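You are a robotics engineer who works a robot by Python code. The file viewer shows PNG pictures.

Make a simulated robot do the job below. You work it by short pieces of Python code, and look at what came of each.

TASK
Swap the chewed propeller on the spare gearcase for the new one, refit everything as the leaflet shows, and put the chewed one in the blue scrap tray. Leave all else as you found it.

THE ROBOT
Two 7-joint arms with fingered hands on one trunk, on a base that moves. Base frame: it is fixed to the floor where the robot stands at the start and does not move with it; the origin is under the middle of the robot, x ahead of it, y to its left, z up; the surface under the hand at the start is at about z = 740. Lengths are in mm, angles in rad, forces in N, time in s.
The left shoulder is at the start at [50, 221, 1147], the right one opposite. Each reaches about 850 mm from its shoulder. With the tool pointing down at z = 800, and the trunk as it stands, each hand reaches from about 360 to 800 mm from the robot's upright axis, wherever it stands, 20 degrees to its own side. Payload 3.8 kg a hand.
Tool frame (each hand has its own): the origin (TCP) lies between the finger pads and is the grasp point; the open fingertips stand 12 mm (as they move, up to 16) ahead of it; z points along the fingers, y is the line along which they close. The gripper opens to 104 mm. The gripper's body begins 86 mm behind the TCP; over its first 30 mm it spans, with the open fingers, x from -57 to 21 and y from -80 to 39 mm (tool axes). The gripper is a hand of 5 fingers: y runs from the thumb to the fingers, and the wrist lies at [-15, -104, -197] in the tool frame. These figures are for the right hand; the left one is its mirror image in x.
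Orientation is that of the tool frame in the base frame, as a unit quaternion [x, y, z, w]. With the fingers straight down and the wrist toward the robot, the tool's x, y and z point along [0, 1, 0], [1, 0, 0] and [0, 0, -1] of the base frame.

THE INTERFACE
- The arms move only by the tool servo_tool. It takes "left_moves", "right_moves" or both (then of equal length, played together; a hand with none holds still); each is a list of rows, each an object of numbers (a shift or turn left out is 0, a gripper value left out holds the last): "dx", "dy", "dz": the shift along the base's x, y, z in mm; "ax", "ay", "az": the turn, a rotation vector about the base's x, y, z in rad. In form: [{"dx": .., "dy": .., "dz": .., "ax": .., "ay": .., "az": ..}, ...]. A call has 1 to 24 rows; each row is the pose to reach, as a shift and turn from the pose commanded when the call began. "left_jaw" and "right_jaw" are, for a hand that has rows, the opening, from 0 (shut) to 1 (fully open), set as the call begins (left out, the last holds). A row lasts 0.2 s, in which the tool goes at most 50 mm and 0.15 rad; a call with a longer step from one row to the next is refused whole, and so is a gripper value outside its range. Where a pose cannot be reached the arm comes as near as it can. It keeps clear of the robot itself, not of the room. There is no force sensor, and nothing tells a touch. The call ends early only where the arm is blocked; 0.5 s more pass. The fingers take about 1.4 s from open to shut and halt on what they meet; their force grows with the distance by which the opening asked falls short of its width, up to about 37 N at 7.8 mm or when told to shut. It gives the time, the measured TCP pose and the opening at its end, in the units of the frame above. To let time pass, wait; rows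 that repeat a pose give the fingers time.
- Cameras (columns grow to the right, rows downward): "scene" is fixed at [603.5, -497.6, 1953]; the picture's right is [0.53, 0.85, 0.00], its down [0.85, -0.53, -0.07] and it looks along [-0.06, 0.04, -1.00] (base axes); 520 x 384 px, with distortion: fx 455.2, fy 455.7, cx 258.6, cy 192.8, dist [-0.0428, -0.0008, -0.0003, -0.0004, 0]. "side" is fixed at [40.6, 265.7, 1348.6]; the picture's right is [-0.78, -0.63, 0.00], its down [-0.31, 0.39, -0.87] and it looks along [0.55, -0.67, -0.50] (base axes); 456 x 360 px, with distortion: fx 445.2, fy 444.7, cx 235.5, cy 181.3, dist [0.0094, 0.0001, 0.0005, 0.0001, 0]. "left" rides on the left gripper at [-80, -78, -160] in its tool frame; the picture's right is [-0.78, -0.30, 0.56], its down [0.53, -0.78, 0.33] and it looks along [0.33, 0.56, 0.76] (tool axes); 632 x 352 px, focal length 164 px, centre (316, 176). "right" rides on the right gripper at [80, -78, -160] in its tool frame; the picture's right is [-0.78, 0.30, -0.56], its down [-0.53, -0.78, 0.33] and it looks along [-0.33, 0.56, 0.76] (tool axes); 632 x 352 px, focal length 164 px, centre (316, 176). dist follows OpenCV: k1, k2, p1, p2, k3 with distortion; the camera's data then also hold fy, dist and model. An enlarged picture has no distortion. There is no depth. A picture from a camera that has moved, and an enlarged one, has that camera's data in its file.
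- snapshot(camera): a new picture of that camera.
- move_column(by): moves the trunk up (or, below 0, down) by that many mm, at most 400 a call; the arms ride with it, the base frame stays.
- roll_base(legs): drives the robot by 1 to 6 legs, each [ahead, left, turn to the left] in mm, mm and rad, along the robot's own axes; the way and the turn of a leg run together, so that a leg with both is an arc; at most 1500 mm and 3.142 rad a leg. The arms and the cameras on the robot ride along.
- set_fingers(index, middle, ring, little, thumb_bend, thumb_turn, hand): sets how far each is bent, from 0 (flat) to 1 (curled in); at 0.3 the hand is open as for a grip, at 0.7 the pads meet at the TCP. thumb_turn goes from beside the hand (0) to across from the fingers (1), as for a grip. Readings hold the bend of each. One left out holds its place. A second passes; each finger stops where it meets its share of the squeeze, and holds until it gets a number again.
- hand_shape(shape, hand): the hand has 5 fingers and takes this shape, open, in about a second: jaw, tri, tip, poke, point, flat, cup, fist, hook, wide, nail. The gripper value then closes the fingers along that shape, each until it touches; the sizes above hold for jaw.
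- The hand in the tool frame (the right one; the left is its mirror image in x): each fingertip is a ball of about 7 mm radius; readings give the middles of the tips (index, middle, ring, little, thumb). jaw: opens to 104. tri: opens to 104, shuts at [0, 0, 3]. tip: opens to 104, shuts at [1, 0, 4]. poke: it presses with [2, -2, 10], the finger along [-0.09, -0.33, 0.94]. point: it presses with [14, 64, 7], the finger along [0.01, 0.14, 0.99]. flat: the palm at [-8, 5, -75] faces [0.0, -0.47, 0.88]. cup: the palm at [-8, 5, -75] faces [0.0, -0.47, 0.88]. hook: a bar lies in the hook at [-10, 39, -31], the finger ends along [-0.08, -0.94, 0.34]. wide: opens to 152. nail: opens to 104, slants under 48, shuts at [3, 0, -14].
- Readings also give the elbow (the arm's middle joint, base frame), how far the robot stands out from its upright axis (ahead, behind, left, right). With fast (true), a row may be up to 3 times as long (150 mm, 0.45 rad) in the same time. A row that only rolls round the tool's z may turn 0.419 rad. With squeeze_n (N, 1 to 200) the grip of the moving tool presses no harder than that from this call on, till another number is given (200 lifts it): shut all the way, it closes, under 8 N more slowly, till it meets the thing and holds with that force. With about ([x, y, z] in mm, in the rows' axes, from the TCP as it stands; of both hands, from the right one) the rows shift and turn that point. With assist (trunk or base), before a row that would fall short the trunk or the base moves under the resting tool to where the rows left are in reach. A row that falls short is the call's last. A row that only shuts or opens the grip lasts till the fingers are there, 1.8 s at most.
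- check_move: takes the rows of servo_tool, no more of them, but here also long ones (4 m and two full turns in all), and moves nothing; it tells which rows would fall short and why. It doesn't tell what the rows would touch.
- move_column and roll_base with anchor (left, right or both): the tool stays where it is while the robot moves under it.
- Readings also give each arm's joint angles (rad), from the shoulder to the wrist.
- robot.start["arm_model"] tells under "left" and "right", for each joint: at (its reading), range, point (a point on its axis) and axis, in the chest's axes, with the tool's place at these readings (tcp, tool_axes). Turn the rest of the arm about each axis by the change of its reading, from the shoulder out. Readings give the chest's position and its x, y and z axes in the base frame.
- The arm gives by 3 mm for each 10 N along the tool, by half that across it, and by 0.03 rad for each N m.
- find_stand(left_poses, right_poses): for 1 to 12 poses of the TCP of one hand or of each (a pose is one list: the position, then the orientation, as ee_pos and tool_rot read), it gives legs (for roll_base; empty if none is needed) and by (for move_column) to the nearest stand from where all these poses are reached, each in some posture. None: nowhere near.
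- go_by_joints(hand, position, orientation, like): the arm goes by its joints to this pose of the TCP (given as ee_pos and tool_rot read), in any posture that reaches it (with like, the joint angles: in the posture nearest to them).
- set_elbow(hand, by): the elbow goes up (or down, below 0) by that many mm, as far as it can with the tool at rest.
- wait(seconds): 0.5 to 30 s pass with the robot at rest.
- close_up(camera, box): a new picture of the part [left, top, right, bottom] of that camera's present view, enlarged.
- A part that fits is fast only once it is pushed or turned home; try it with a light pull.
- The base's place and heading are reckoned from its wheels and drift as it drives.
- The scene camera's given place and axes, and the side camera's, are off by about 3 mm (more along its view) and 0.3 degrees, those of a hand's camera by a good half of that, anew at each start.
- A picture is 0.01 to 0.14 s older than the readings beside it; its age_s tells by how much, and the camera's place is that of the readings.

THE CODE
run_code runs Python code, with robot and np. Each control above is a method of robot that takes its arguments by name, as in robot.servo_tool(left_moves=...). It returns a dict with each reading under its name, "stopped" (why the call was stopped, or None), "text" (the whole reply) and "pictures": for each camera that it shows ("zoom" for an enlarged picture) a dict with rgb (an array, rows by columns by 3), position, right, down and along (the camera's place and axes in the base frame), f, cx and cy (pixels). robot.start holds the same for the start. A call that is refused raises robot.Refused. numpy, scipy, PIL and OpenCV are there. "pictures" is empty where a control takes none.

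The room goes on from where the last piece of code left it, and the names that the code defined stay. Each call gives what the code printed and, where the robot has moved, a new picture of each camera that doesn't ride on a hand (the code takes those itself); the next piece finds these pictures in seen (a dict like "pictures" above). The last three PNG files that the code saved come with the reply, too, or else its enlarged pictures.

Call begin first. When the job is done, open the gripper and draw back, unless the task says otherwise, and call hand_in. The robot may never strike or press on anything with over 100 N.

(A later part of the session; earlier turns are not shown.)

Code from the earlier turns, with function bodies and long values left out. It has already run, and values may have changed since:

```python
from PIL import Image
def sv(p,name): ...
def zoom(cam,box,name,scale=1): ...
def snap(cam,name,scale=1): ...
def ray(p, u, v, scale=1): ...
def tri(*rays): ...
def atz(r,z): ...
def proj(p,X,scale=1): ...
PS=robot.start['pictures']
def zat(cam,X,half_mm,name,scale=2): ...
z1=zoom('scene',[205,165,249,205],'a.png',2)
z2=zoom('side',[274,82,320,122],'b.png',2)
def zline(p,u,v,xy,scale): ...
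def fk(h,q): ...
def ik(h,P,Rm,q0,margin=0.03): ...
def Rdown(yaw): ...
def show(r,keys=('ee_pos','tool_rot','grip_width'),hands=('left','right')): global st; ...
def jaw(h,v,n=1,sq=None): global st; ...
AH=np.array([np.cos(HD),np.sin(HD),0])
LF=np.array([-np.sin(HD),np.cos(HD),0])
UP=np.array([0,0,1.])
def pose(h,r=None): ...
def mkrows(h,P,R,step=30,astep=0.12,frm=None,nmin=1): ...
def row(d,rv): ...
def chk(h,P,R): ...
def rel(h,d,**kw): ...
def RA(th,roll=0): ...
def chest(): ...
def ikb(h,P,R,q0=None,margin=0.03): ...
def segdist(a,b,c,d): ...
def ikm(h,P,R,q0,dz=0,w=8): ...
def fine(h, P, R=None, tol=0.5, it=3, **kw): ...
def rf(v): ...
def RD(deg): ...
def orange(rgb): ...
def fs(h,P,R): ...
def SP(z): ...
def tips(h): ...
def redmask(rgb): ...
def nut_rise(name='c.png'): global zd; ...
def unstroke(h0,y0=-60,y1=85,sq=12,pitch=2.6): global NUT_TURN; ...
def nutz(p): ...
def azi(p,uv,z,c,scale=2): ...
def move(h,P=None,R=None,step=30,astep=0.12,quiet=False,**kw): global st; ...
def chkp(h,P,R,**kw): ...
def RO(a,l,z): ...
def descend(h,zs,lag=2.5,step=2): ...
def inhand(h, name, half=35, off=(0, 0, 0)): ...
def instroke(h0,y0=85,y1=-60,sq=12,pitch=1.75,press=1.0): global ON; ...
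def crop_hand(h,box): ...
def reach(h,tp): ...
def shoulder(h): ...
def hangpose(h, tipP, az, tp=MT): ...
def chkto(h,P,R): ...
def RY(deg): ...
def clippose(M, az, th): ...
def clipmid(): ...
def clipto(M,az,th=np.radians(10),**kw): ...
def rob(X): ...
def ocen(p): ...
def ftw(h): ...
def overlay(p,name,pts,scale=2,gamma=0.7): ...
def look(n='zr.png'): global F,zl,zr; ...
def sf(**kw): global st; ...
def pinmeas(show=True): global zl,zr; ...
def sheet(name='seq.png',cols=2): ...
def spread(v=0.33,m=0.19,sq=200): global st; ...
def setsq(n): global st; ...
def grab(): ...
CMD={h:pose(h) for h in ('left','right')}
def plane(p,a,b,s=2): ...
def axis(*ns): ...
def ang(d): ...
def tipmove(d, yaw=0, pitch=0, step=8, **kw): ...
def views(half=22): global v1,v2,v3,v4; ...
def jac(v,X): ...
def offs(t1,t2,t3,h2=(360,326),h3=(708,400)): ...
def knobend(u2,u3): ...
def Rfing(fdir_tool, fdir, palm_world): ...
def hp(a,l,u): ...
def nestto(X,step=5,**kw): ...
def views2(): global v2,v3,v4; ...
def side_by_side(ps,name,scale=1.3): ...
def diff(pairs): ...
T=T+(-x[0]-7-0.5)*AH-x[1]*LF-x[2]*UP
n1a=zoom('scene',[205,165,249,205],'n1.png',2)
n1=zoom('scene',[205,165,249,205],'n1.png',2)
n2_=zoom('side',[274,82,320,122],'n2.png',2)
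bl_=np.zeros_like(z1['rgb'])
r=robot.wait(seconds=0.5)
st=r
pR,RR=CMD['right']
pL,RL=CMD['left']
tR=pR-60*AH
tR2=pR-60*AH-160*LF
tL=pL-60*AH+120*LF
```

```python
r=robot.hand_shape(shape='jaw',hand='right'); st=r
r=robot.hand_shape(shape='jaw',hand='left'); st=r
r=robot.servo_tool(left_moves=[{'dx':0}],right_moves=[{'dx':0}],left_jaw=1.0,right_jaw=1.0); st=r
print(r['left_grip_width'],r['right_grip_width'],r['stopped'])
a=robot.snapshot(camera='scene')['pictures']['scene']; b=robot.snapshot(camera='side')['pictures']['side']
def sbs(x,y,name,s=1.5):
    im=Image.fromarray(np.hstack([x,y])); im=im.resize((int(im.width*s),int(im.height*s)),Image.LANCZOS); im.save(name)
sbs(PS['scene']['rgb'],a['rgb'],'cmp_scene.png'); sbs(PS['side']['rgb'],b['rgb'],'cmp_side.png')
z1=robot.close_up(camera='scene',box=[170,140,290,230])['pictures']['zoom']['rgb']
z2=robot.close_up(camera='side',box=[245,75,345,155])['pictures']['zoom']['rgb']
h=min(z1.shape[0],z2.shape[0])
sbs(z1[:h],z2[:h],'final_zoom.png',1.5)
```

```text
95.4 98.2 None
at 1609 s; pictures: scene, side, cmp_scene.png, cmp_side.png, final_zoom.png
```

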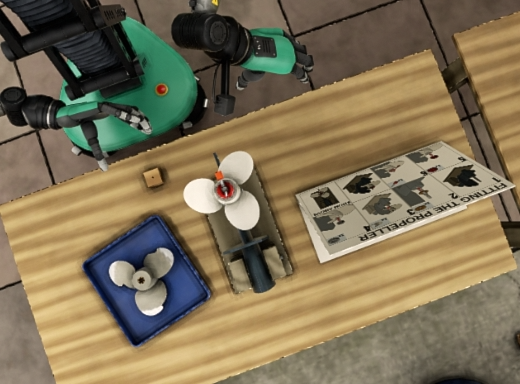

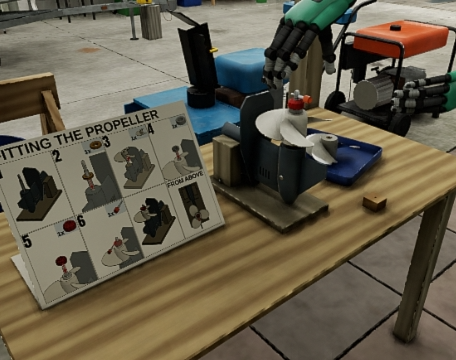

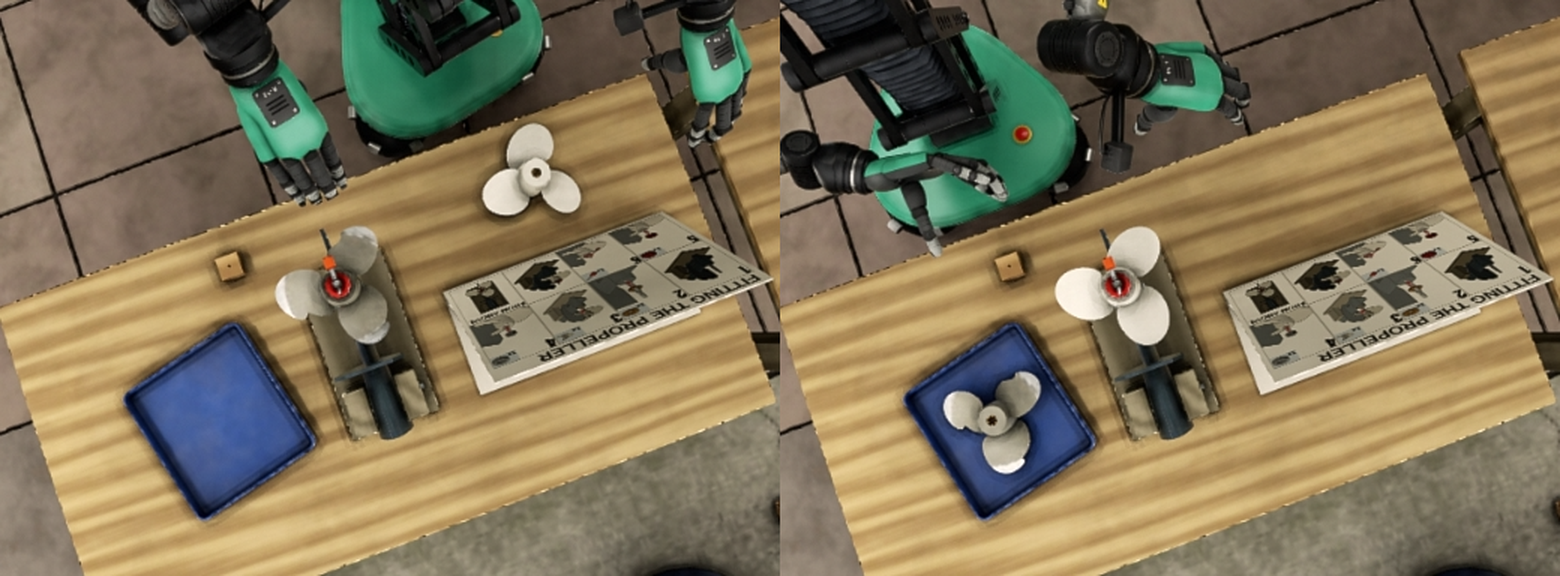

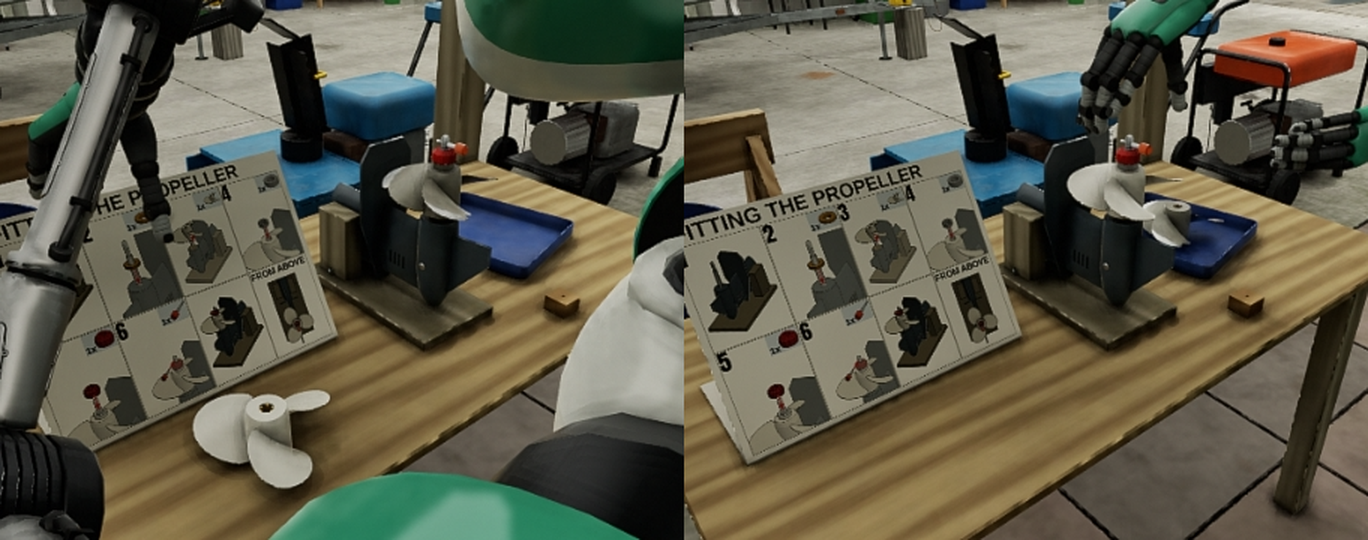

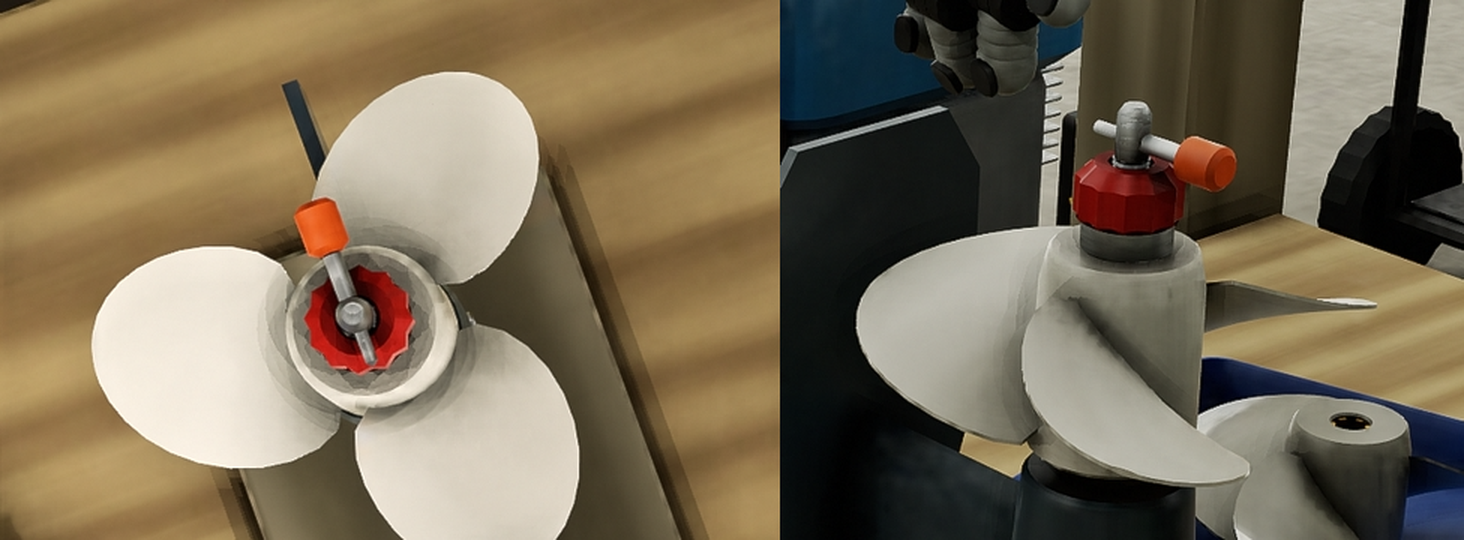

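Request:
hand_in()

```text
Handed in.
```

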